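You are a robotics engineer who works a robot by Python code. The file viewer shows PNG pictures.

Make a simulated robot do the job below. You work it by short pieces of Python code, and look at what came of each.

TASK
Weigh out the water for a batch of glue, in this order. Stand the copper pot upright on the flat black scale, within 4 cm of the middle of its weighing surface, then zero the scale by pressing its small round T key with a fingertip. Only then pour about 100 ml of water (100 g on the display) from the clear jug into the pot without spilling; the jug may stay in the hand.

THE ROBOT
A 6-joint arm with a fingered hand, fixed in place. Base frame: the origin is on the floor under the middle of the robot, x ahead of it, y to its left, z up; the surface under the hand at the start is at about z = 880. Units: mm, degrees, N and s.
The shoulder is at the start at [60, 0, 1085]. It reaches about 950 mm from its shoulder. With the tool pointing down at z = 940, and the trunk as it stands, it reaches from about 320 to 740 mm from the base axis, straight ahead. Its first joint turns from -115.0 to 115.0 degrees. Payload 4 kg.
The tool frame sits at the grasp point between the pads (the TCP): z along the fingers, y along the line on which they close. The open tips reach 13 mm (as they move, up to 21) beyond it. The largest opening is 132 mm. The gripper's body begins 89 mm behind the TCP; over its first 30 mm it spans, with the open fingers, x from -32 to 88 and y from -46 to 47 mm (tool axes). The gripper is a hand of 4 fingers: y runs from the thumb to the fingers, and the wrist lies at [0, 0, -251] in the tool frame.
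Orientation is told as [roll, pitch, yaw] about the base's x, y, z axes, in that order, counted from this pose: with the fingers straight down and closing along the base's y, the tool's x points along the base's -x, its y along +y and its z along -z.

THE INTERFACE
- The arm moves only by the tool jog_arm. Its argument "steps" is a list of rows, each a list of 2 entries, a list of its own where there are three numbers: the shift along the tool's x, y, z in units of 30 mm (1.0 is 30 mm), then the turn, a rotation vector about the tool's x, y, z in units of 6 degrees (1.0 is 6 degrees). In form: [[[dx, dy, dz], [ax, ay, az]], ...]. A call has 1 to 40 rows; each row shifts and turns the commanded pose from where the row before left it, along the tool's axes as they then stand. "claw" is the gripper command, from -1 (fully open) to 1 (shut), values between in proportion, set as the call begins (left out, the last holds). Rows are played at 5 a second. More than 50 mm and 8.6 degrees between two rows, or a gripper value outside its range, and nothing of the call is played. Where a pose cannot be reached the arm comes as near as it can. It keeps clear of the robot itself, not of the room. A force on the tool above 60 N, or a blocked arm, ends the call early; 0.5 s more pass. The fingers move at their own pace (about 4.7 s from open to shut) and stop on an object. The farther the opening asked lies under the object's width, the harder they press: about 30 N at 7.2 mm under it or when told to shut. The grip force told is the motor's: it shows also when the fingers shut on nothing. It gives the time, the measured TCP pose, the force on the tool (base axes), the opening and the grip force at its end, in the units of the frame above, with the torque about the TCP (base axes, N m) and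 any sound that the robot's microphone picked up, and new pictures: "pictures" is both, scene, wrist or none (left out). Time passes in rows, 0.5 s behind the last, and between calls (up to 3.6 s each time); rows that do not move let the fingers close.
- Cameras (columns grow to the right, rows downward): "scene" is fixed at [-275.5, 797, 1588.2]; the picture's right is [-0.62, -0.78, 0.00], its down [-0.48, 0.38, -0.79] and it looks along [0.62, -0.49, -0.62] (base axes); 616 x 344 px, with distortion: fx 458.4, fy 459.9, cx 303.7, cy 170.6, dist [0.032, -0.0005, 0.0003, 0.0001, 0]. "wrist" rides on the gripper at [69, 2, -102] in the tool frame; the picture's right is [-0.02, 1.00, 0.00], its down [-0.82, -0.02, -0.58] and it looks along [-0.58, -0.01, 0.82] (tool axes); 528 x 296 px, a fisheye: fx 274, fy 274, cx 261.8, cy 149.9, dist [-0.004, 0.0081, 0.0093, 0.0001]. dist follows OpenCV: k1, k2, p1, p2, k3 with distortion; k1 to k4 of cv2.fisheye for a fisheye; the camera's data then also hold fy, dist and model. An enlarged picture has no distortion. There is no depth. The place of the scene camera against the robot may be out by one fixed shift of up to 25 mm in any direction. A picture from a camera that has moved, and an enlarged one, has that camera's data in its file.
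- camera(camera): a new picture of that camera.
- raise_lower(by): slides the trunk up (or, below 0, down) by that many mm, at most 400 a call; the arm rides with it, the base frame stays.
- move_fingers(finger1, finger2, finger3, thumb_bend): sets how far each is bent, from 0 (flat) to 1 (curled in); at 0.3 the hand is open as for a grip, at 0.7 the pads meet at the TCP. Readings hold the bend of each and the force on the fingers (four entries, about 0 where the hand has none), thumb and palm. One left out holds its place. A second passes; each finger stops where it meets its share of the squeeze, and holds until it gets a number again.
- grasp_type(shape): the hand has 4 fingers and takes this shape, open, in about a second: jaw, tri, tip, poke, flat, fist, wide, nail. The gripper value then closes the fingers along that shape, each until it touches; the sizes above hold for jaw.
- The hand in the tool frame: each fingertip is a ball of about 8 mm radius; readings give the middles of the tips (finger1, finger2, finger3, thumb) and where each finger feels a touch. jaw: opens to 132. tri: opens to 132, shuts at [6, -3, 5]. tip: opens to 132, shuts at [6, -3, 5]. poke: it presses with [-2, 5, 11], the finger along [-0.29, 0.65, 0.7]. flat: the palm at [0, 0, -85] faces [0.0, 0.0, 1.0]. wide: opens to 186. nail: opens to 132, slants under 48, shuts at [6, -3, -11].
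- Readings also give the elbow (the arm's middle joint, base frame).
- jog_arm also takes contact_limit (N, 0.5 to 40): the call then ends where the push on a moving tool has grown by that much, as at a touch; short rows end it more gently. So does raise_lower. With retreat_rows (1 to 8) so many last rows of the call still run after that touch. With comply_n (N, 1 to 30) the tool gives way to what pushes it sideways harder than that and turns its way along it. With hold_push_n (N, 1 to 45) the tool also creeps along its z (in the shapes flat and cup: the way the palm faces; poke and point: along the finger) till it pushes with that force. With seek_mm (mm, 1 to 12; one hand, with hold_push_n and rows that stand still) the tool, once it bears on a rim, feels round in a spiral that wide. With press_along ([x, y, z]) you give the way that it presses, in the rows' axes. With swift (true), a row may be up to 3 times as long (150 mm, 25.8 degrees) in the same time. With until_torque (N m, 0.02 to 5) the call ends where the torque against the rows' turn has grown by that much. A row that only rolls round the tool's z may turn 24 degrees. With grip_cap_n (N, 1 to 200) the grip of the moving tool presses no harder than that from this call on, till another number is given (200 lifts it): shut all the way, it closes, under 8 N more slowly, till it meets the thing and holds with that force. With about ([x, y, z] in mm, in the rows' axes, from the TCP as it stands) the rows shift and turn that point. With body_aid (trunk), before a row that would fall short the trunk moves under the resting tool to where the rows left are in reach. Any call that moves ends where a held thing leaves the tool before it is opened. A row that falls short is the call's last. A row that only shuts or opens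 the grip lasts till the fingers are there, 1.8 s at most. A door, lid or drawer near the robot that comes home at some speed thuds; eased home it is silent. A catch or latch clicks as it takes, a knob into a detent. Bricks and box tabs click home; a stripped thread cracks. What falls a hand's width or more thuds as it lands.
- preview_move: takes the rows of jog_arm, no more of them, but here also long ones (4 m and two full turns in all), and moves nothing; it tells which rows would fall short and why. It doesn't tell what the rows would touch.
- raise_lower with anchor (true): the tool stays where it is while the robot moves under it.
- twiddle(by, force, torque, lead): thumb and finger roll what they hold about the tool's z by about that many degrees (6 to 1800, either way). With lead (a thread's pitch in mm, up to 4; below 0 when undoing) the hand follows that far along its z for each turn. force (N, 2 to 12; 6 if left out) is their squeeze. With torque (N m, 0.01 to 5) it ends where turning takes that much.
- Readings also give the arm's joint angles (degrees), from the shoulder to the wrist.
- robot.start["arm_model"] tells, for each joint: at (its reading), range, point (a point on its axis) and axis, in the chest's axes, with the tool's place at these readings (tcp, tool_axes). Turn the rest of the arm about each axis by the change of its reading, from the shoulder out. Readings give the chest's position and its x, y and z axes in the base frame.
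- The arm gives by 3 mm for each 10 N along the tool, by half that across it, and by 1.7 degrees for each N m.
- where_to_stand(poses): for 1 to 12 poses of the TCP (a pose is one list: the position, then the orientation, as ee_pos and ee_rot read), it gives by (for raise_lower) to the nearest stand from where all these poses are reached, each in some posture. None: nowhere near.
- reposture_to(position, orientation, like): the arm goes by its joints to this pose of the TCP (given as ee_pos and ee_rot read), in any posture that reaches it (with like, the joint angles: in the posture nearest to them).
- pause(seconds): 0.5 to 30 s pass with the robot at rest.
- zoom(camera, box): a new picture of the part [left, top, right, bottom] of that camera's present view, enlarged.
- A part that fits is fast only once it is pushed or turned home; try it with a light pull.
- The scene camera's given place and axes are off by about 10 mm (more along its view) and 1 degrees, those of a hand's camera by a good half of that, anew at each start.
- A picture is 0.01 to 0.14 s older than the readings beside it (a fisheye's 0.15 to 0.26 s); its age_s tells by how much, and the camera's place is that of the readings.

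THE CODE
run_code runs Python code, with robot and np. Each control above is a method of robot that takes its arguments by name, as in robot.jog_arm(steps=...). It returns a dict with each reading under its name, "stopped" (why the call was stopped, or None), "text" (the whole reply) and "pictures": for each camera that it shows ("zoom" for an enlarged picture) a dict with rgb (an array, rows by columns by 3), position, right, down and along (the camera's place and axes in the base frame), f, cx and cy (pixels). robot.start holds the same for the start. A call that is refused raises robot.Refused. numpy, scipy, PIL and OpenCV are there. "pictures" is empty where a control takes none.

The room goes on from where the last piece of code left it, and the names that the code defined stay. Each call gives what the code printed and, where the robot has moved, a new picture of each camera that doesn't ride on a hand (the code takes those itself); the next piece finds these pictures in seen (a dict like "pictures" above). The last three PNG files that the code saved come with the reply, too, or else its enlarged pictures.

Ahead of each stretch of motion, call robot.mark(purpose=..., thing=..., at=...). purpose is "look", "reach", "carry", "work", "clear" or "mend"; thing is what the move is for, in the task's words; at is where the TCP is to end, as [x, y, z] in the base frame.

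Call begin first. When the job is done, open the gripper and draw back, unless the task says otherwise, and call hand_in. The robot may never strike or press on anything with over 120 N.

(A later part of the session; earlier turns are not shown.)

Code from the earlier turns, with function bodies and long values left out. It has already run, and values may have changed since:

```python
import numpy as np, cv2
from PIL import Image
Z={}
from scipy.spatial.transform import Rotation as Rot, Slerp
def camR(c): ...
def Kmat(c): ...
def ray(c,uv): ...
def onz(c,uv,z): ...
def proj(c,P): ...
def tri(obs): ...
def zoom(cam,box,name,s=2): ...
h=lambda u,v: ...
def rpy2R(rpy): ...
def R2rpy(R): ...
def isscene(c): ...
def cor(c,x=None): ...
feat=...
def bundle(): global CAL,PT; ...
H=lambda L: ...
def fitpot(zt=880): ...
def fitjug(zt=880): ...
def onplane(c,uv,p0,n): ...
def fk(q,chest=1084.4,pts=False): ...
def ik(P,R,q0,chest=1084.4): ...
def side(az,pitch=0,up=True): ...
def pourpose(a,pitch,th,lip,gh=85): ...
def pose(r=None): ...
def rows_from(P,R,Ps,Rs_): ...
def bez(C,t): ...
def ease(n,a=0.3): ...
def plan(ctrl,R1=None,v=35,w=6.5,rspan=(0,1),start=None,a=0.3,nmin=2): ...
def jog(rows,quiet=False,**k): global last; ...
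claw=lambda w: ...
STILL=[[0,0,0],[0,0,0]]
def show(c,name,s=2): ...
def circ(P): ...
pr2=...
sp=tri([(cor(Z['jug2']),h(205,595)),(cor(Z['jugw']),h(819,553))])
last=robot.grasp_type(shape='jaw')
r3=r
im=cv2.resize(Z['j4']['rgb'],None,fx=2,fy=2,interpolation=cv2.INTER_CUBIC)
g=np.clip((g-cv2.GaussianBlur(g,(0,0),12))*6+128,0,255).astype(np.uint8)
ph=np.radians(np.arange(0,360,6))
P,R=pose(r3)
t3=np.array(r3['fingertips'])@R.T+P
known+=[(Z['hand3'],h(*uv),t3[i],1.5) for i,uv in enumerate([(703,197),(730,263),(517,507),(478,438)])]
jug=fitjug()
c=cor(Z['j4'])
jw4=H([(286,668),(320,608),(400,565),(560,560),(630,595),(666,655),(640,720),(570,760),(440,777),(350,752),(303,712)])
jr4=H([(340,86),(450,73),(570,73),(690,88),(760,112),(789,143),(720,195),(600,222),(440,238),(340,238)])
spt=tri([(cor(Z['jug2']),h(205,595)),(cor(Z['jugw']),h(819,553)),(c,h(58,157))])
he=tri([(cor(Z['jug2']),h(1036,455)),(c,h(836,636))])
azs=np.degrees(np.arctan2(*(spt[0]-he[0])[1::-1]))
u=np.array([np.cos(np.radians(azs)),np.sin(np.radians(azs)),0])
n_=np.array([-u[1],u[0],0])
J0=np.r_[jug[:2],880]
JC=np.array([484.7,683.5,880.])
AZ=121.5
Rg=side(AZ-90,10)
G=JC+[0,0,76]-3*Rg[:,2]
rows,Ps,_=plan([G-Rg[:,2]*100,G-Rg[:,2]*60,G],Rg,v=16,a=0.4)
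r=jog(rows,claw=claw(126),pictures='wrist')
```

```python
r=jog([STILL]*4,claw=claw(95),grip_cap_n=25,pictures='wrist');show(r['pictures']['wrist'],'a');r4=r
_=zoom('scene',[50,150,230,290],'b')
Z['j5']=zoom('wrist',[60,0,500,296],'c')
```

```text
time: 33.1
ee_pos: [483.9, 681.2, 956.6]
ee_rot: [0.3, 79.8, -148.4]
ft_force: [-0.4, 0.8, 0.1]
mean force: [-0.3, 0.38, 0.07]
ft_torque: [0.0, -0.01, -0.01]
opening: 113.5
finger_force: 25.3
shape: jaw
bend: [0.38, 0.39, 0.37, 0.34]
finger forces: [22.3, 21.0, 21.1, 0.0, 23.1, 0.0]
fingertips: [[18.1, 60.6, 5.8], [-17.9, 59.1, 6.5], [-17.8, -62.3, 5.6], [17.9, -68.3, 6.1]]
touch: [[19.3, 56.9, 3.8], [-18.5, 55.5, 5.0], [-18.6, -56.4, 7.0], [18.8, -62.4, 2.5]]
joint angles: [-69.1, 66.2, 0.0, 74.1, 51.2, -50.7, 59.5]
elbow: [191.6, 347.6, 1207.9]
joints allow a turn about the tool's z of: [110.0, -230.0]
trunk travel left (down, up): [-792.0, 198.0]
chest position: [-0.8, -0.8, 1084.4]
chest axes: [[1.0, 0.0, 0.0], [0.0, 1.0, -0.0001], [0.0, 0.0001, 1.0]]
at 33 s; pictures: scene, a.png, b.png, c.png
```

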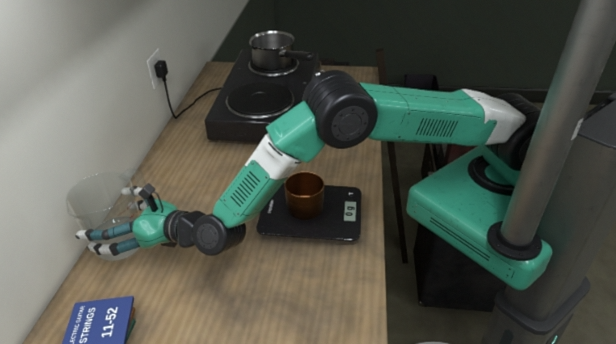

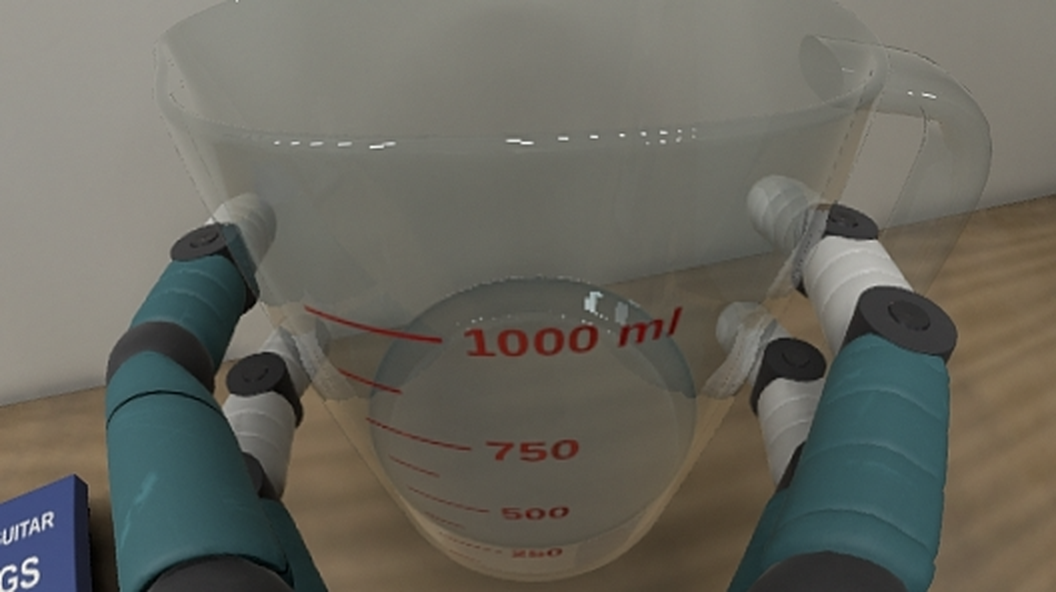

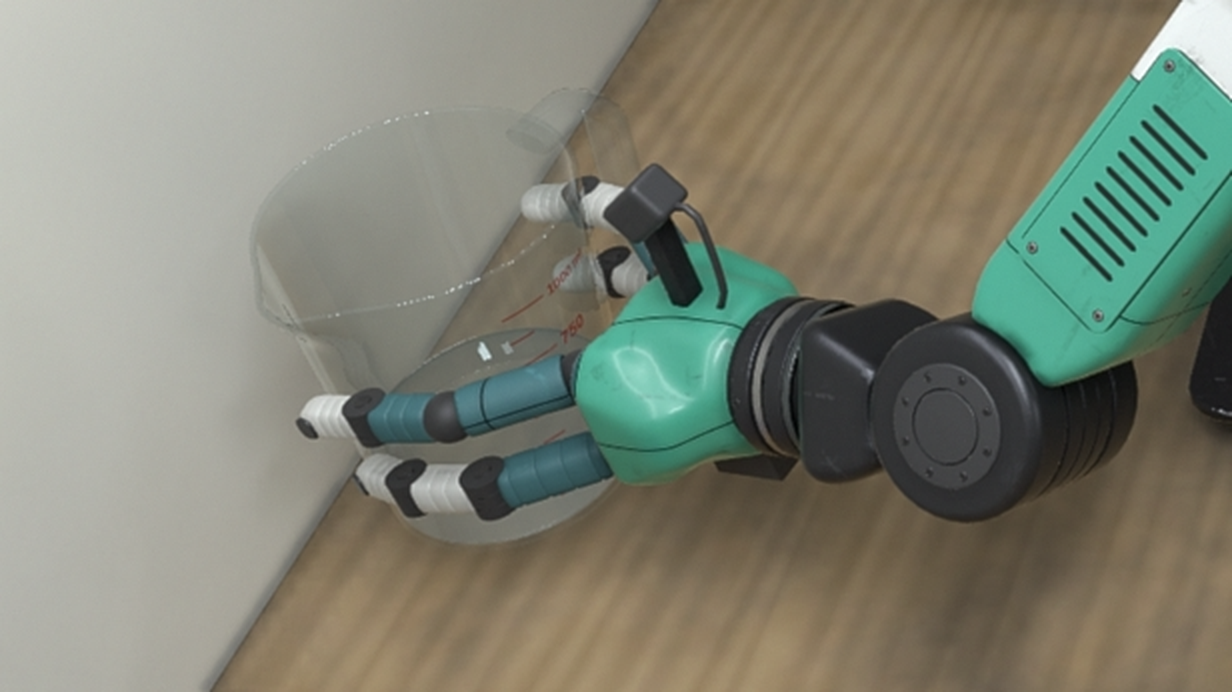

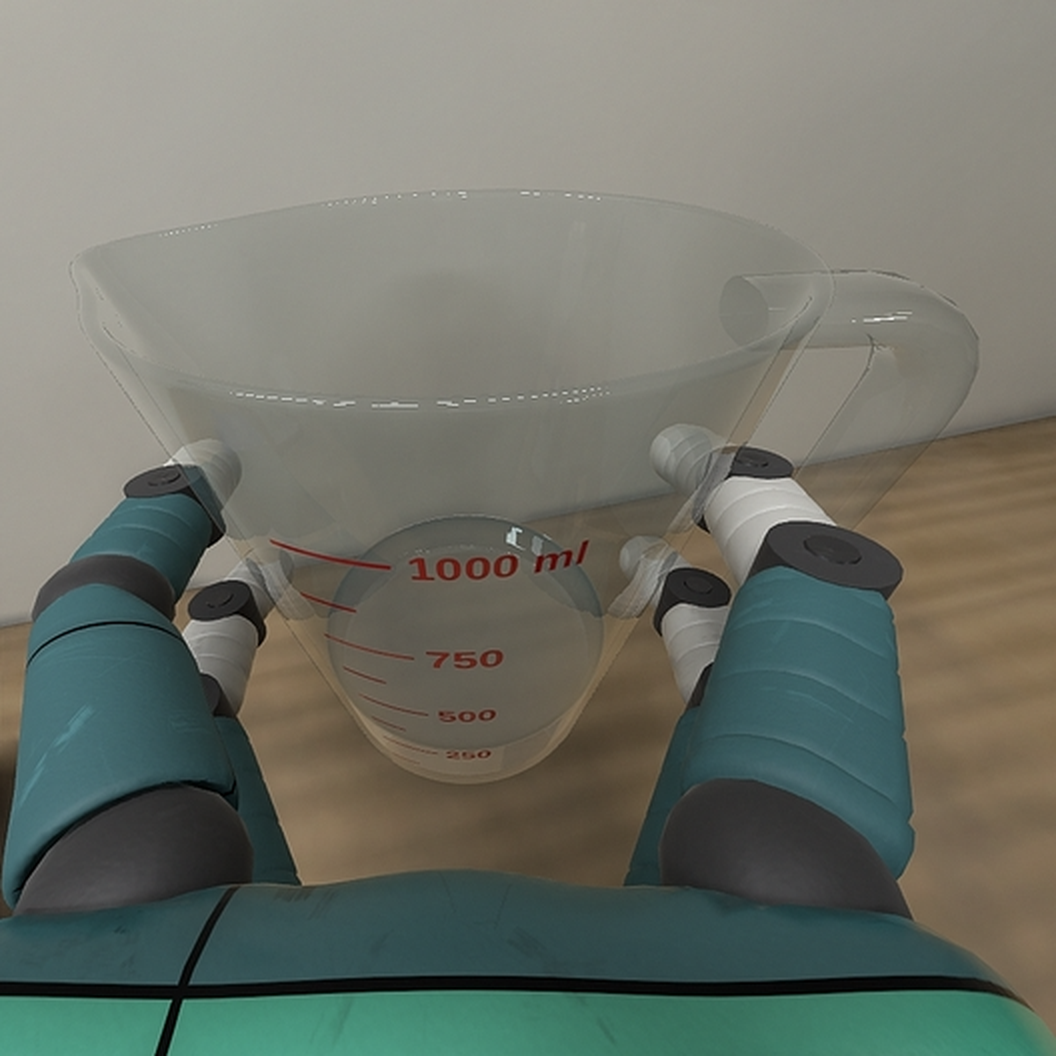

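```python
Z['s5']=robot.zoom(camera='scene',box=[50,150,230,290])['pictures']['zoom']
lipw,e=tri([(cor(Z['s5']),h(270,320)),(cor(Z['j5']),h(78,265))]);print(lipw,e)
print(tri([(cor(Z['s5']),h(543,294)),(cor(Z['j5']),h(390,567))]),PT['1000b'])
rs=H([(250,250),(275,183),(330,143),(400,116),(470,105),(400,304),(450,287),(500,262)])
cc=circ(onz(cor(Z['s5']),rs,lipw[2]+0.5));print(cc)
P,R=pose()
sdir=np.array([np.cos(np.radians(AZ)),np.sin(np.radians(AZ)),0])
RJ=np.stack([sdir,np.cross([0,0,1],sdir),[0,0,1]],1)   # jug axes: spout, side, up
RJT=R.T@RJ;LIPT=R.T@(lipw-P);print('lip in tool',LIPT)
pr=circ(onz(cor(Z['pot2']),pr2,967));print('pot',pr)
POT=np.array([311.,328.5,967.])
def jugR(az,th): return Rot.from_euler('ZY',[az,th],degrees=True).as_matrix()
def toolpose(lip,az,th):
    R=jugR(az,th)@RJT.T;return np.array(lip)-R@LIPT,R
def clear(lip,az,th):
    # hull of the jug, plus the fingers on the spout side, against the pot and the scale top
    ph=np.radians(np.arange(0,360,10));t=np.linspace(0,1,30)[:,None]
    pts=[np.stack([(52+10*t)*np.cos(ph),(52+10*t)*np.sin(ph),146*t+0*ph],-1).reshape(-1,3),np.c_[52+21*t,0*t,146*t],np.array([[79,y,z] for y in(-40,-20,0,15) for z in (50,66,86,104)])]
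    W=(np.vstack(pts)-[71,0,145])@jugR(az,th).T+lip
    dr=np.maximum(np.hypot(*(W[:,:2]-POT[:2]).T)-42,0);dz=np.maximum(W[:,2]-POT[2],0)
    return round(float(np.hypot(dr,dz).min()),1),round(float(W[:,2].min()-899),1)
AP=185;sd=np.array([np.cos(np.radians(AP)),np.sin(np.radians(AP)),0])
def liptraj(th):
    return POT-sd*np.interp(th,[0,20,40,55,62,80],[46,36,24,15,13,13])+[0,0,np.interp(th,[0,20,40,55,62,70,80],[112,104,78,50,36,27,25])]
q=np.array(last['joint angles']);q=ik(*toolpose(liptraj(0),AP,0),[-14,42,0,125,-82,-80,100])[0]
for th in (0,10,20,30,40,50,55,62,66,70,75,80):
    P_,R_=toolpose(liptraj(th),AP,th);q,e=ik(P_,R_,q);print(th,liptraj(th).round(),P_.round(),clear(liptraj(th),AP,th),q.round(),fk(q,pts=True)[2][5].round())
```

```text
[ 455.03  748.1  1025.59] [1.4059276631876723, 1.4059276631875295]
(array([ 433.91,  661.33, 1004.13]), [0.418426654616775, 0.418426654616881]) [ 433.71  657.19 1001.15]
(array([490.15, 684.68,  58.81]), np.float64(1.4375673061426966))
lip in tool [ 69.75 -72.09  -2.29]
pot (array([311.66, 330.07,  41.86]), np.float64(1.5400749815690133))
0 [ 357.  333. 1079.] [ 430.  328. 1010.] (17.0, 35.0) [-12.  44.   0. 124. -85. -79. 103.] [ 450.   82. 1055.]
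10 [ 352.  332. 1075.] [ 435.  329. 1020.] (15.1, 36.5) [-12.  43.   0. 124. -84. -78.  93.] [ 449.   82. 1063.]
20 [ 347.  332. 1071.] [ 439.  329. 1031.] (22.4, 42.2) [-12.  41.   0. 125. -82. -78.  84.] [ 444.   81. 1072.]
30 [ 341.  331. 1058.] [ 438.  329. 1034.] (27.7, 42.9) [-12.  41.   0. 126. -80. -79.  73.] [ 437.   81. 1072.]
40 [ 335.  331. 1045.] [ 435.  329. 1039.] (29.4, 47.1) [-12.  40.   0. 128. -78. -80.  61.] [ 427.   80. 1072.]
50 [ 329.  330. 1026.] [ 429.  328. 1037.] (22.2, 48.7) [-12.  41.   0. 131. -76. -81.  48.] [ 416.   79. 1065.]
55 [ 326.  330. 1017.] [ 424.  328. 1037.] (19.3, 50.4) [-13.  41.   0. 132. -75. -82.  41.] [ 409.   78. 1061.]
62 [ 324.  330. 1003.] [ 419.  328. 1034.] (10.3, 52.3) [-13.  42.   0. 133. -73. -84.  32.] [ 401.   78. 1054.]
66 [324. 330. 998.] [ 417.  327. 1036.] (9.1, 53.6) [-13.  42.   0. 134. -73. -85.  28.] [ 398.   77. 1054.]
70 [324. 330. 994.] [ 414.  327. 1038.] (8.7, 55.0) [-13.  42.   0. 135. -73. -86.  23.] [ 394.   77. 1053.]
75 [324. 330. 993.] [ 410.  327. 1045.] (11.5, 61.7) [-13.  41.   0. 136. -72. -87.  18.] [ 388.   77. 1056.]
80 [324. 330. 992.] [ 405.  326. 1051.] (14.1, 68.6) [-13.  41.   0. 137. -72. -88.  12.] [ 383.   76. 1058.]
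at 33 s; pictures: 066_zoom.png
```

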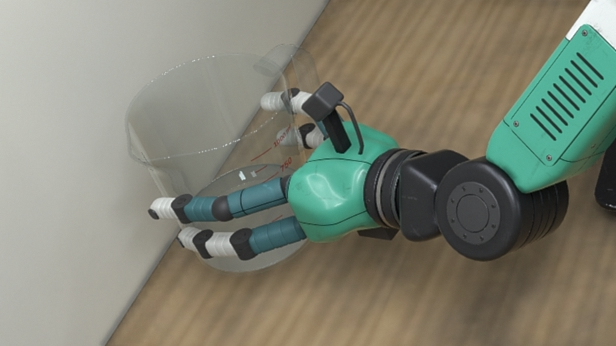

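```python
AZ=119.5;P,R=pose();RJT=R.T@jugR(AZ,0)
sm=lambda x:(lambda y:y*y*(3-2*y))(np.clip(x,0,1))
Pe,Re=toolpose(liptraj(48),AP,48)
n=32;t=(np.arange(n)+1)/n
D=bez([P,P+[-4,-8,130],[490,600,1080],[495,400,1055],[470,330,1040],Pe],np.linspace(0,1,400));s=np.r_[0,np.cumsum(np.linalg.norm(np.diff(D,axis=0),axis=1))]
tm=(np.arange(n)+.5)/n;v=sm(tm/0.25)*(0.02+sm((1-tm)/0.5));e=np.cumsum(v)/v.sum()
Ps=np.stack([np.interp(e*s[-1],s,D[:,k]) for k in range(3)],1)
azs_=AZ+(AP-AZ)*sm((t-0.12)/0.66);ths=48*sm((t-0.5)/0.5)
Rr=[jugR(a,b)@RJT.T for a,b in zip(azs_,ths)]
q=np.array(last['joint angles'])
for p_,r_,a,b in zip(Ps,Rr,azs_,ths):
    q,_e=ik(p_,r_,q);print(p_.round(),round(a),round(b),clear(p_+r_@LIPT,a,b),q.round(),(p_-251*r_[:,2]).round())
rowsC=rows_from(P,R,Ps,Rr);A=np.array(rowsC);print(np.linalg.norm(A[:,0],axis=1).max()*30,np.linalg.norm(A[:,1],axis=1).max()*6)
print(robot.preview_move(steps=rowsC)['text'])
```

```text
[484. 681. 957.] 120 0 (299.6, -18.2) [-69.  66.   0.  74.  51. -51.  60.] [ 273.  553. 1001.]
[484. 681. 959.] 120 0 (299.6, -16.2) [-69.  66.   0.  74.  51. -51.  59.] [ 273.  553. 1003.]
[484. 681. 964.] 120 0 (299.5, -11.2) [-69.  65.   0.  75.  51. -50.  59.] [ 273.  552. 1008.]
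[483. 680. 973.] 120 0 (299.2, -2.5) [-69.  64.   0.  75.  52. -50.  59.] [ 272.  551. 1017.]
[483. 678. 985.] 120 0 (298.1, 10.1) [-69.  62.   0.  77.  51. -50.  59.] [ 273.  547. 1030.]
[ 483.  673. 1001.] 121 0 (295.3, 26.1) [-68.  60.   0.  80.  49. -49.  60.] [ 276.  538. 1046.]
[ 483.  665. 1019.] 123 0 (289.3, 43.8) [-67.  56.   0.  84.  45. -48.  63.] [ 281.  523. 1063.]
[ 484.  652. 1035.] 126 0 (279.0, 60.1) [-65.  53.   0.  89.  38. -47.  67.] [ 289.  500. 1080.]
[ 484.  634. 1047.] 129 0 (264.6, 72.1) [-63.  49.   0.  94.  30. -47.  72.] [ 298.  471. 1092.]
[ 485.  614. 1055.] 133 0 (248.5, 79.9) [-60.  46.   0. 100.  21. -47.  78.] [ 310.  440. 1099.]
[ 486.  593. 1060.] 137 0 (231.2, 84.5) [-57.  44.   0. 105.  11. -49.  84.] [ 323.  407. 1104.]
[ 486.  571. 1062.] 141 0 (214.1, 87.0) [-53.  42.   0. 109.   0. -51.  90.] [ 337.  374. 1106.]
[ 486.  550. 1063.] 146 0 (196.9, 88.0) [-49.  40.   0. 113. -10. -53.  95.] [ 353.  341. 1107.]
[ 486.  528. 1063.] 150 0 (179.9, 87.9) [-45.  39.   0. 115. -21. -56.  99.] [ 370.  310. 1107.]
[ 485.  507. 1062.] 155 0 (163.2, 87.1) [-40.  39.   0. 117. -31. -58. 102.] [ 388.  280. 1107.]
[ 484.  485. 1061.] 160 0 (147.1, 85.7) [-36.  39.   0. 118. -41. -61. 105.] [ 405.  251. 1105.]
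[ 483.  464. 1059.] 164 1 (131.7, 83.3) [-32.  39.   0. 118. -50. -64. 107.] [ 422.  224. 1103.]
[ 481.  443. 1057.] 168 2 (118.1, 79.7) [-28.  39.   0. 118. -58. -66. 107.] [ 437.  200. 1101.]
[ 478.  423. 1054.] 172 4 (105.8, 75.2) [-25.  40.   0. 118. -65. -69. 106.] [ 449.  178. 1099.]
[ 475.  405. 1052.] 176 8 (87.6, 70.3) [-22.  40.   0. 117. -70. -71. 104.] [ 459.  158. 1097.]
[ 472.  388. 1049.] 179 11 (72.6, 65.2) [-19.  40.   0. 117. -75. -73. 101.] [ 466.  141. 1094.]
[ 468.  373. 1047.] 182 15 (61.0, 60.4) [-17.  41.   0. 117. -78. -74.  96.] [ 470.  126. 1092.]
[ 463.  360. 1044.] 183 20 (52.5, 56.0) [-15.  41.   0. 118. -81. -76.  91.] [ 470.  113. 1089.]
[ 457.  349. 1043.] 185 24 (46.8, 52.3) [-14.  41.   0. 120. -82. -76.  86.] [ 466.  102. 1086.]
[ 452.  341. 1041.] 185 28 (43.0, 49.6) [-13.  40.   0. 121. -82. -77.  79.] [ 459.   94. 1084.]
[ 446.  336. 1040.] 185 33 (37.2, 47.7) [-13.  40.   0. 124. -81. -78.  73.] [ 450.   89. 1081.]
[ 441.  333. 1039.] 185 37 (33.0, 46.9) [-13.  40.   0. 125. -80. -78.  67.] [ 442.   85. 1079.]
[ 436.  332. 1038.] 185 40 (30.7, 46.7) [-13.  40.   0. 127. -80. -78.  62.] [ 435.   84. 1077.]
[ 433.  331. 1038.] 185 44 (27.2, 47.1) [-13.  40.   0. 128. -79. -79.  58.] [ 430.   83. 1075.]
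[ 432.  331. 1038.] 185 46 (25.1, 47.6) [-13.  40.   0. 128. -78. -79.  55.] [ 427.   83. 1074.]
[ 431.  331. 1038.] 185 47 (24.1, 48.0) [-13.  40.   0. 129. -78. -79.  53.] [ 425.   83. 1074.]
[ 430.  331. 1038.] 185 48 (23.6, 48.2) [-13.  40.   0. 129. -78. -79.  52.] [ 424.   83. 1073.]
21.53965329107144 4.787244375634966
every row is in reach
fingertips at the last pose, as now bent (base frame): [[457.0, 343.0, 1093.0], [483.0, 339.0, 1068.0], [403.0, 329.0, 978.0], [372.0, 332.0, 997.0]]
at 33 s; pictures: scene
```

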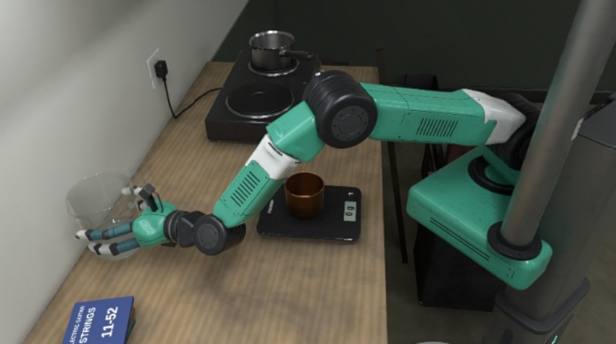

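```python
robot.mark(purpose='carry',thing='clear jug',at=Pe.tolist())
r=jog(rowsC,pictures='wrist');show(r['pictures']['wrist'],'a');r5=r
Z['s6']=zoom('scene',[245,85,385,240],'b')
Z['j6']=zoom('wrist',[60,0,500,296],'c')
```

```text
time: 40.0
ee_pos: [427.9, 330.3, 1037.0]
ee_rot: [79.5, 40.9, -8.1]
ft_force: [-0.7, -0.7, -3.2]
ft_torque: [-0.01, 0.07, 0.01]
opening: 113.4
finger_force: 24.1
shape: jaw
bend: [0.38, 0.39, 0.37, 0.34]
finger forces: [22.9, 20.4, 22.0, 0.0, 23.6, 0.1]
fingertips: [[18.1, 60.6, 5.8], [-17.9, 59.1, 6.5], [-17.8, -62.3, 5.6], [17.9, -68.3, 6.1]]
touch: [[18.5, 56.3, 4.6], [-17.6, 55.4, 4.5], [-17.3, -56.8, 6.5], [19.0, -63.1, 3.1]]
joint angles: [-12.7, 40.1, 0.0, 129.1, -77.7, -79.6, 52.0]
elbow: [334.8, 60.7, 1360.8]
joints allow a turn about the tool's z of: [120.0, -220.0]
trunk travel left (down, up): [-792.0, 198.0]
chest position: [-0.7, -0.6, 1084.4]
chest axes: [[1.0, 0.0, -0.0001], [0.0, 1.0, -0.0003], [0.0001, 0.0003, 1.0]]
at 40 s; pictures: scene, a.png, b.png, c.png
```

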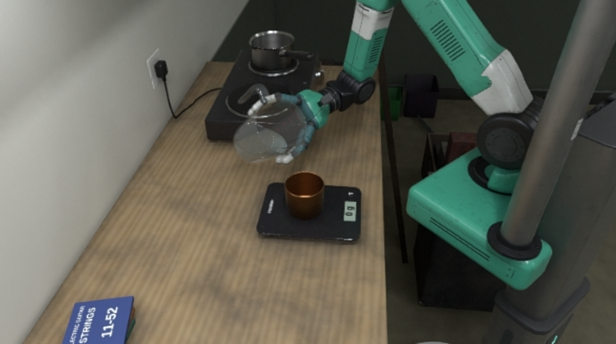

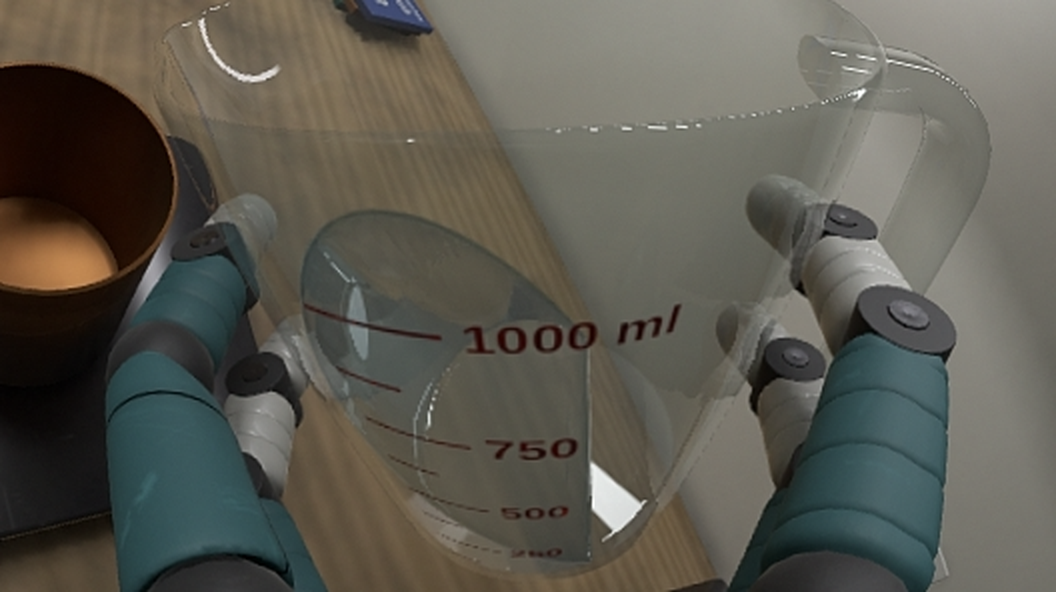

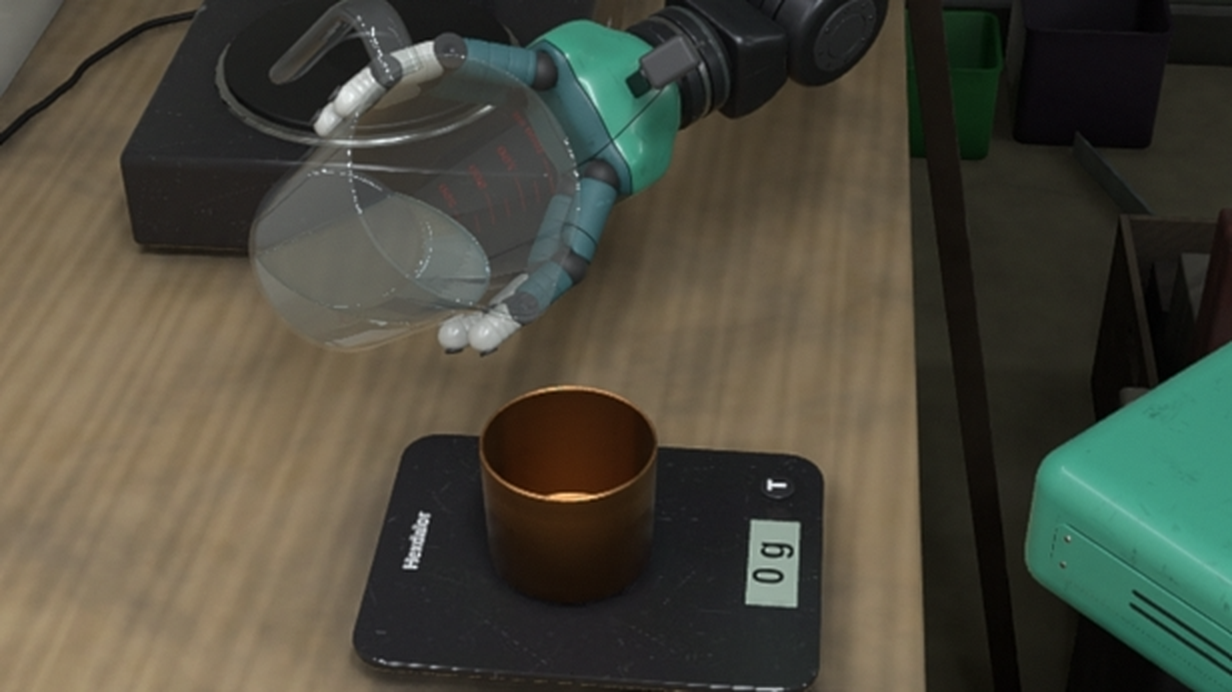

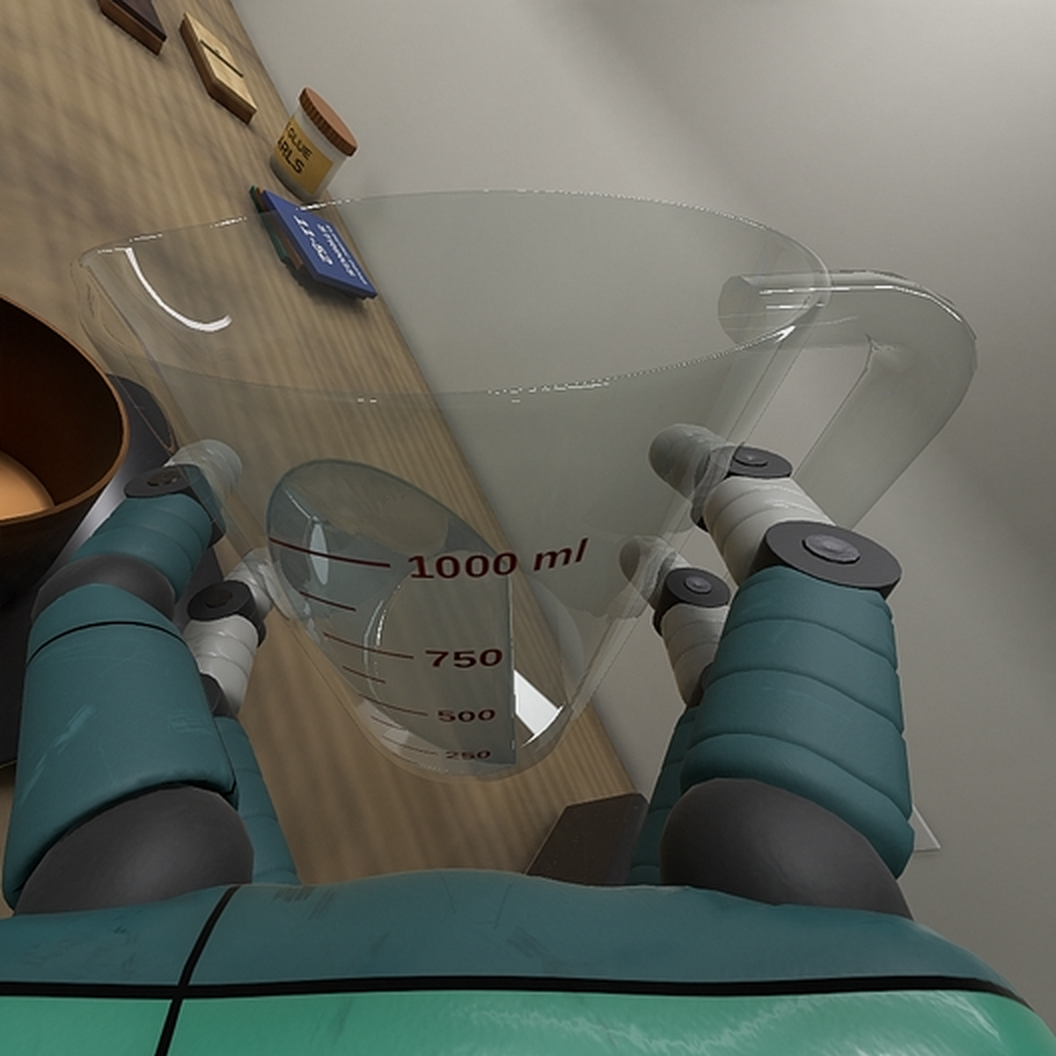

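```python
def jstate():
    P,R=pose();Rj=R@RJT;return P+R@LIPT,float(np.degrees(np.arccos(Rj[2,2]))),float(np.degrees(np.arctan2(Rj[1,2],Rj[0,2])))%360
print(jstate())
w6=r5['pictures']['wrist']
pw=H([(5,63),(60,65),(120,88),(162,130),(179,185),(165,245),(125,280),(60,294),(5,289)])
for z in (965,967,969):print(circ(onz(cor(w6),pw,z)),circ(onz(cor(Z['pot2']),pr2,z)))
z=robot.zoom(camera='scene',box=[255,120,345,200])['pictures']['zoom']
im=cv2.resize(z['rgb'],None,fx=2,fy=2,interpolation=cv2.INTER_CUBIC)
L=jstate()[0]
for p_,col in ((L,(255,0,0)),(np.r_[L[:2],967],(0,255,0)),(POT,(0,200,255))):
    u,v=proj(cor(z),p_)[0]*2+.5;cv2.circle(im,(int(u),int(v)),3,col,-1)
Image.fromarray(im).save('a.png')
```

```text
(array([ 327.86,  328.99, 1029.4 ]), 47.97351577960069, 185.44256774375913)
(array([308.55, 333.81,  43.03]), np.float64(0.8587323739282411)) (array([313.57, 328.6 ,  41.99]), np.float64(1.545051053503066))
(array([309.53, 332.34,  42.38]), np.float64(0.8458479772439347)) (array([311.66, 330.07,  41.86]), np.float64(1.5400749815690133))
(array([310.52, 330.87,  41.73]), np.float64(0.8329635812261031)) (array([309.74, 331.55,  41.72]), np.float64(1.5350989111446225))
at 40 s; pictures: a.png
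```

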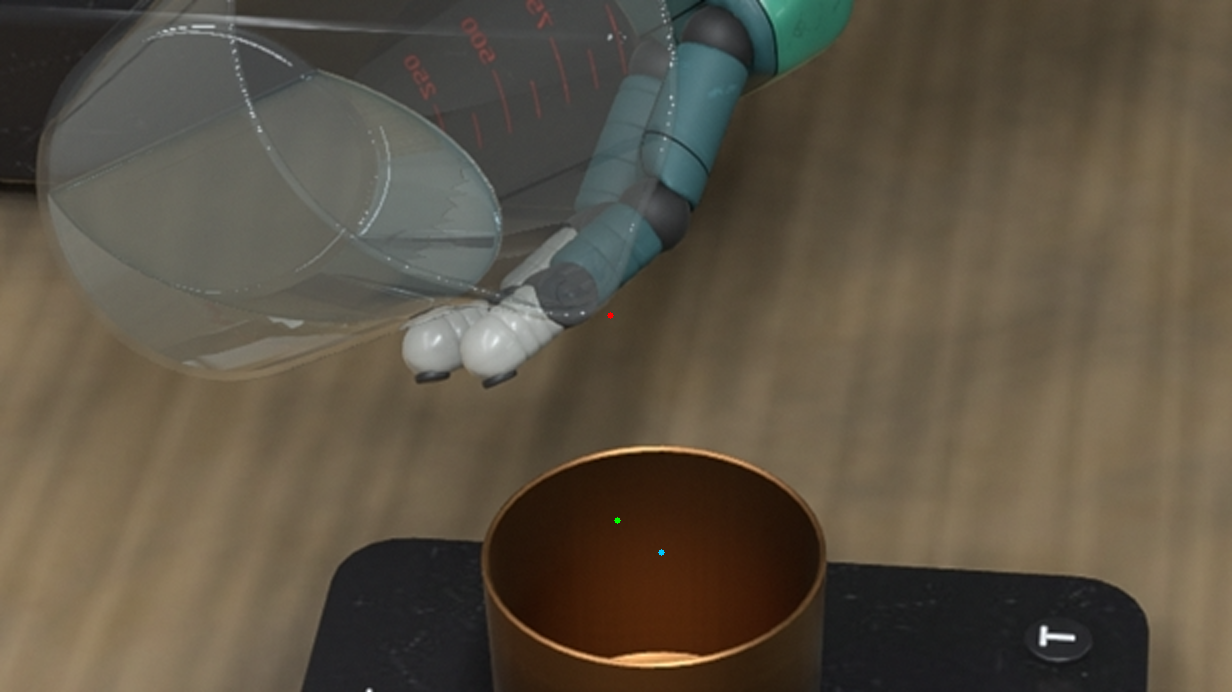

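```python
POT=np.array([310.3,330.,968.])
def liptraj(th):
    return POT-sd*np.interp(th,[0,20,40,55,62,80],[46,36,24,15,13,13])+[0,0,np.interp(th,[0,20,40,55,62,70,80],[112,104,78,50,37,28,26])]
cmd=pose();TH=48.
def tilt(th1,n,hold=0,a=0.3):
    global cmd,TH
    ths=TH+(th1-TH)*(ease(n,a) if n>2 else (np.arange(n)+1)/n);T=[toolpose(liptraj(t),AP,t) for t in ths]
    rows=rows_from(*cmd,[t[0] for t in T],[t[1] for t in T])+[STILL]*hold
    r=jog(rows,quiet=True,pictures='wrist');cmd=T[-1];TH=th1
    print(r['time'],jstate(),r['ft_force'],r['finger forces'],r['stopped'],r.get('heard'));return r
def look():
    show(last['pictures']['wrist'] if 'wrist' in last['pictures'] else robot.camera(camera='wrist')['pictures']['wrist'],'a')
    return zoom('scene',[245,115,375,235],'b')
robot.mark(purpose='work',thing='water from the clear jug into the copper pot',at=toolpose(liptraj(70),AP,70)[0].tolist())
r=tilt(59,9);_=look()
```

```text
42.0 (array([ 326.08,  333.11, 1008.91]), 59.07127594086518, 184.49017781695042) [-0.1, -0.5, -3.7] [22.9, 20.3, 22.1, 0.1, 23.7, 0.0] None None
at 42 s; pictures: scene, a.png, b.png
```

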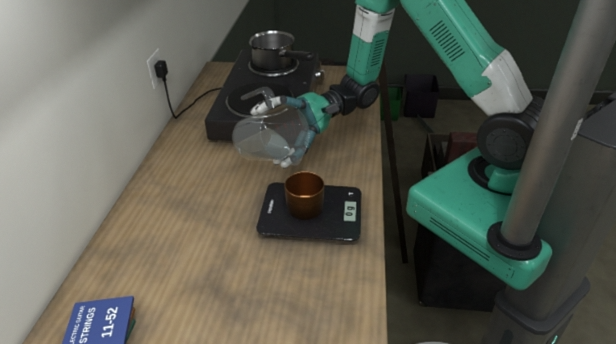

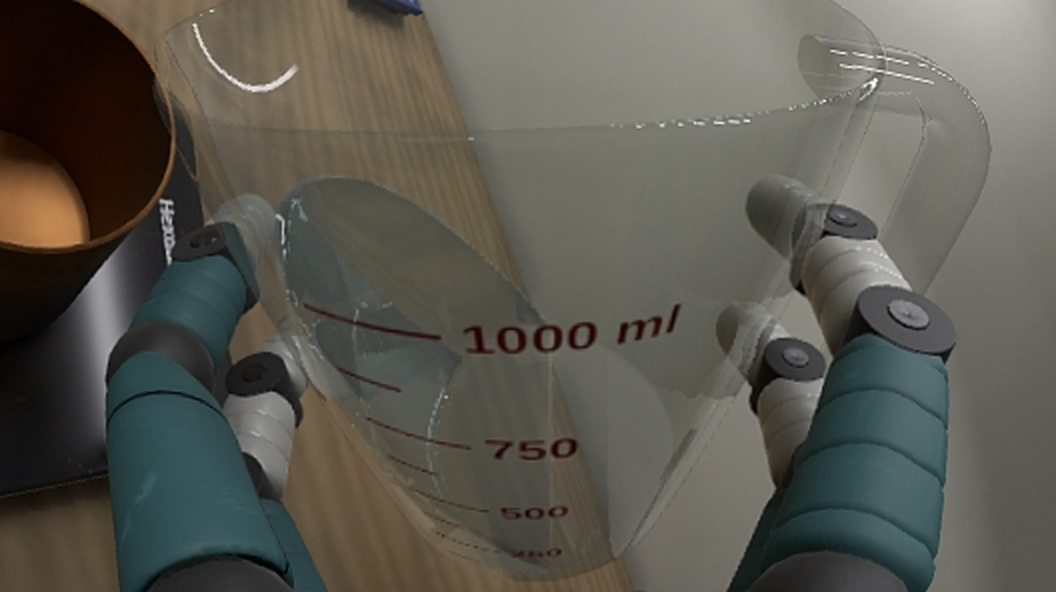

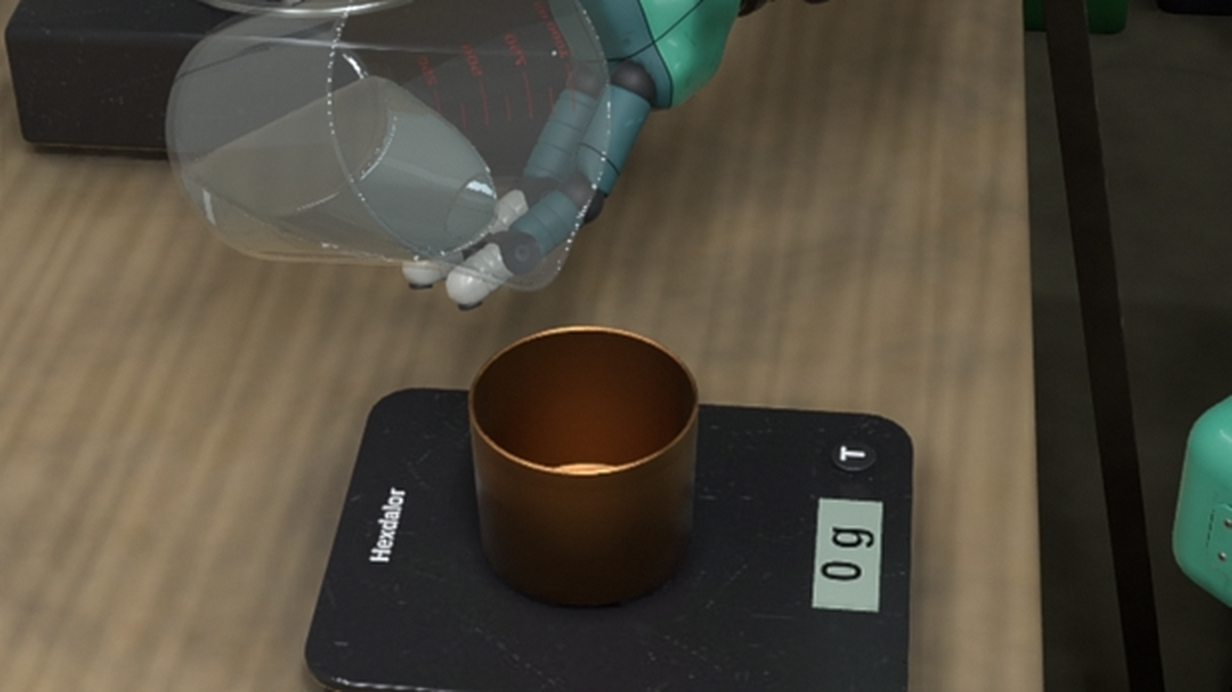

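```python
cmd=(cmd[0]+[2,1.5,-1],cmd[1])
r=tilt(65,7);_=look()
```

```text
43.9 (array([ 323.04,  330.96, 1001.5 ]), 64.69110914560395, 184.51364402794104) [-0.6, 0.0, -3.4] [22.9, 20.2, 22.1, 0.1, 23.7, 0.0] None None
at 44 s; pictures: scene, a.png, b.png
```

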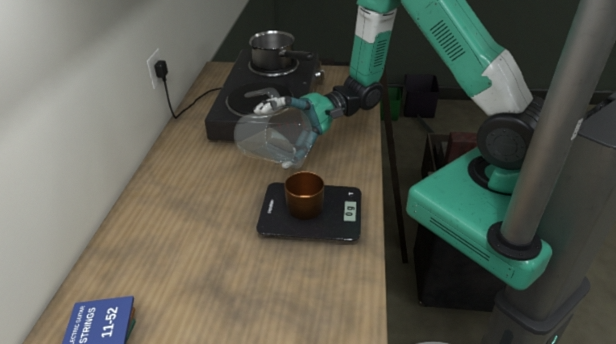

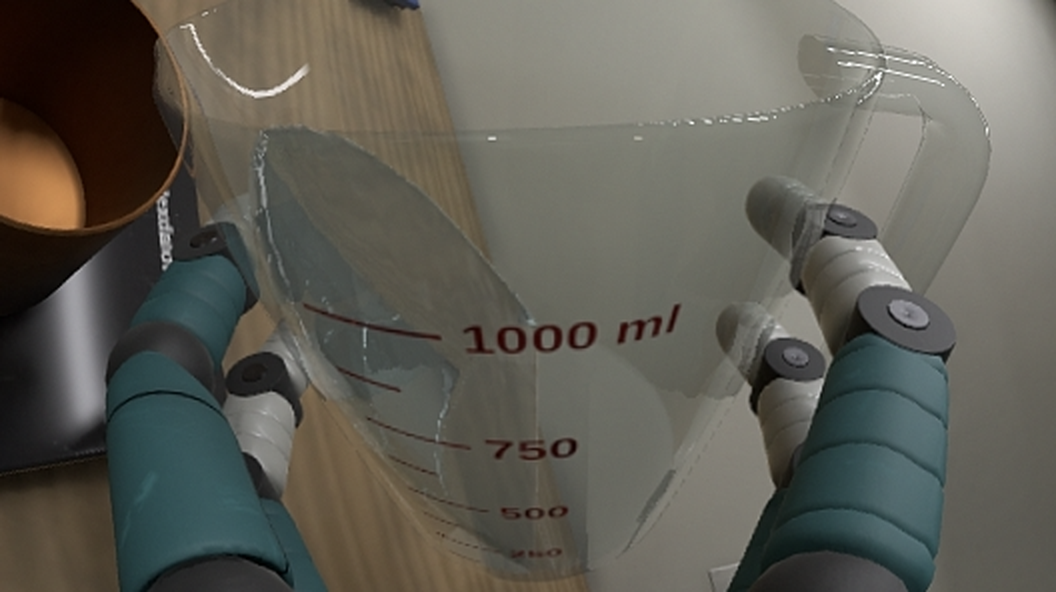

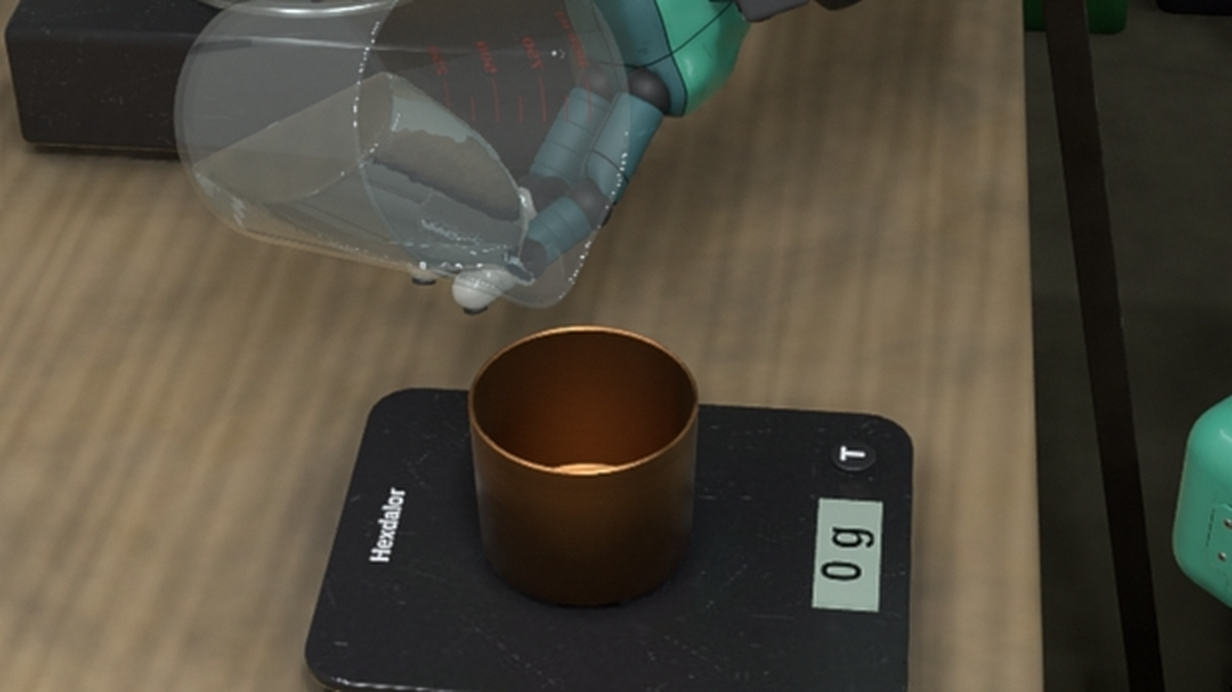

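```python
r=tilt(68,5);_=look()
```

```text
45.9 (array([322.73, 330.68, 998.56]), 67.93766247450132, 184.54824587083513) [-0.1, 0.6, -3.4] [22.8, 20.1, 22.2, 0.0, 23.8, 0.0] None None
at 46 s; pictures: scene, a.png, b.png
```

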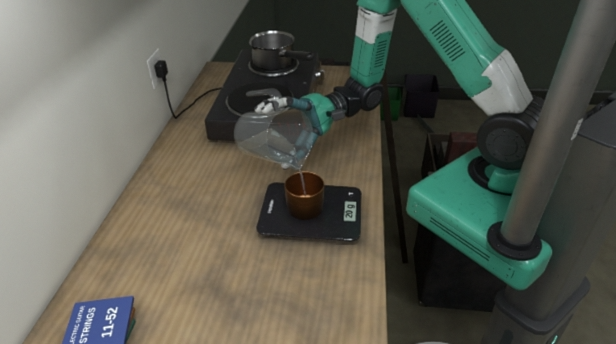

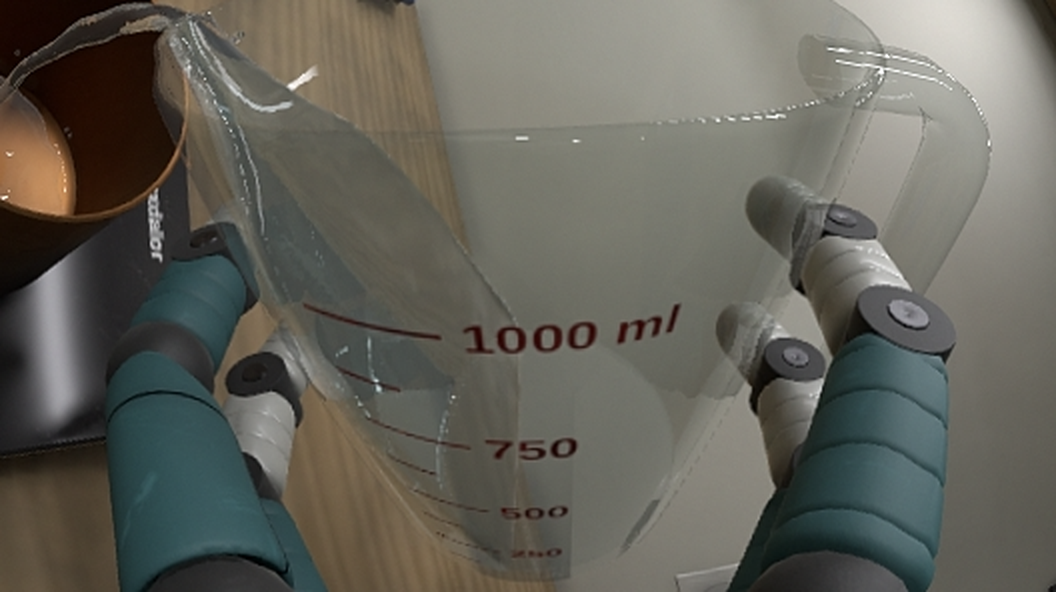

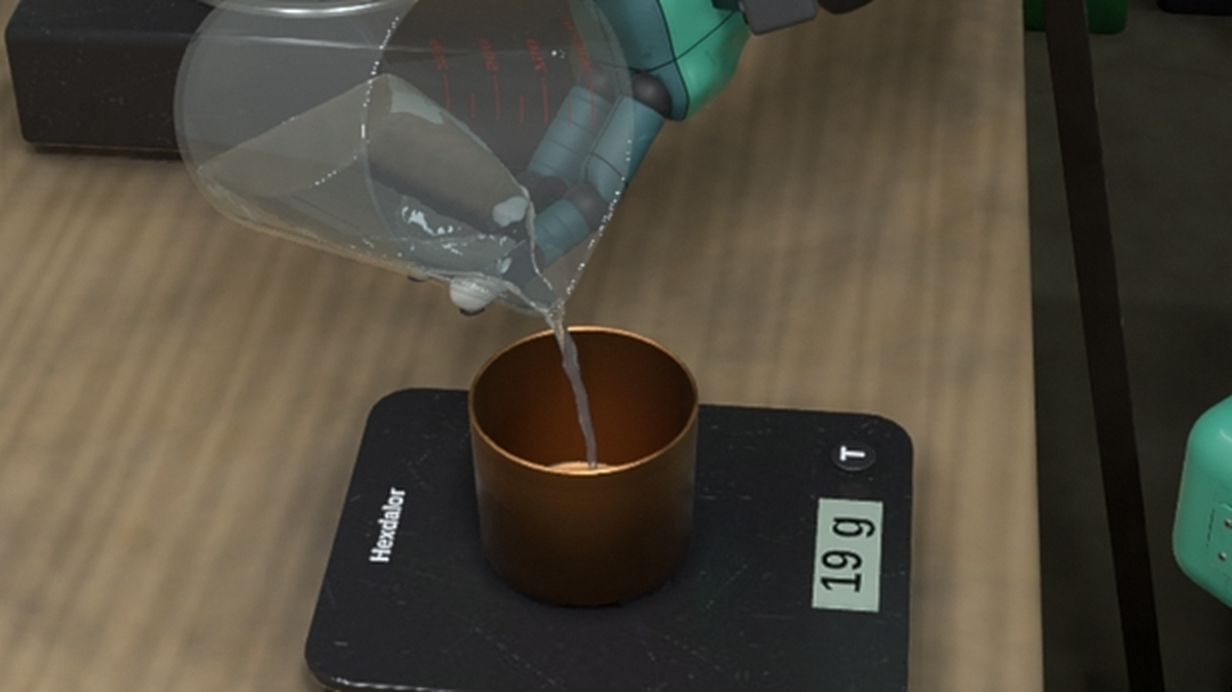

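```python
def snap():
    z=robot.zoom(camera='scene',box=[270,145,370,230])['pictures']['zoom'];return z['rgb'][:,90:530]
def watch(n,dt=0.5,name='a'):
    global last
    ims=[snap()]
    for i in range(n):
        last=robot.pause(seconds=dt);print(last['time']);ims.append(snap())
    Image.fromarray(np.hstack(ims)).save(name+'.png')
watch(1)
```

```text
50.7
at 51 s; pictures: scene, a.png
```

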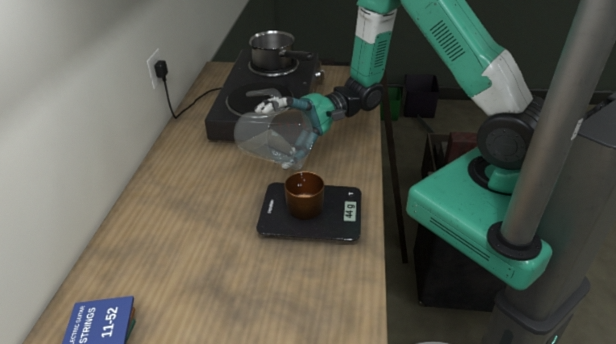

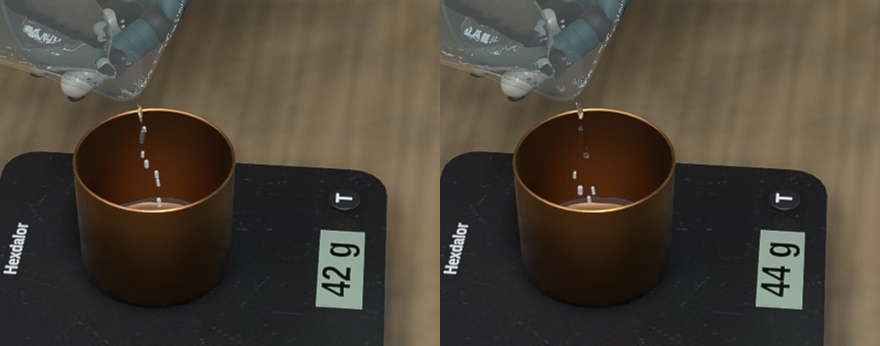

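```python
r=tilt(70.5,5);watch(2)
```

```text
55.8 (array([324.44, 330.07, 996.17]), 70.61500458528107, 184.66790909711258) [0.0, -0.1, -3.0] [23.0, 20.8, 22.9, 0.1, 23.3, 0.1] None None
56.5
57.2
at 57 s; pictures: scene, a.png
```

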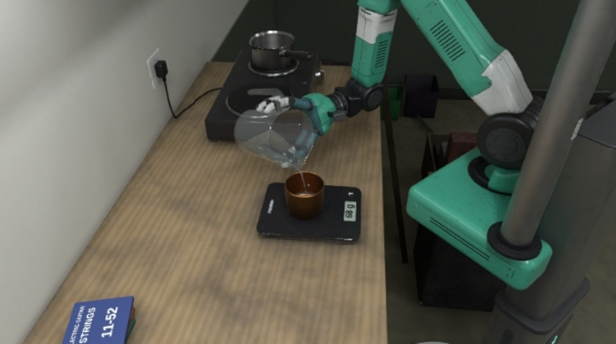

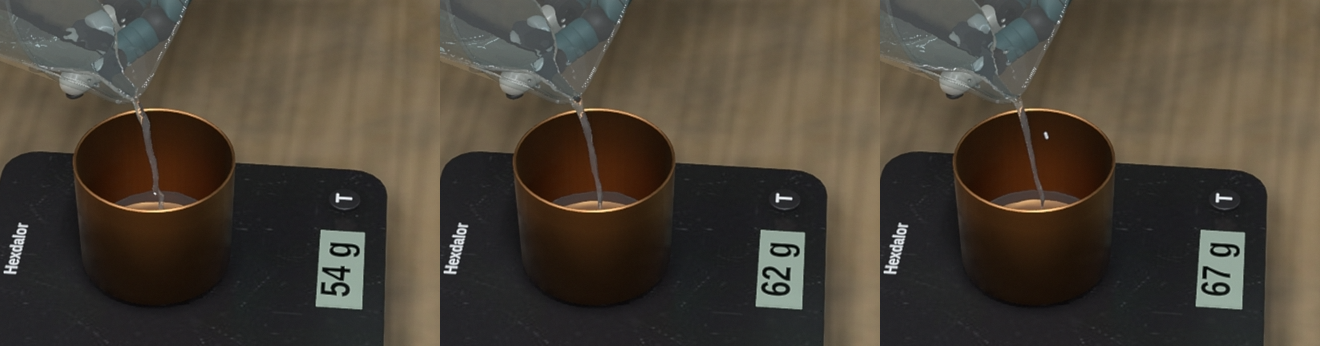

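```python
Image.fromarray(snap()).save('b.png')
r=tilt(72.0,4);watch(1)
```

```text
62.3 (array([323.26, 330.8 , 995.76]), 72.24018126786788, 184.56995394180572) [0.0, -0.3, -2.9] [23.4, 20.3, 22.5, 0.0, 23.4, 0.0] None None
63.0
at 63 s; pictures: scene, b.png, a.png
```

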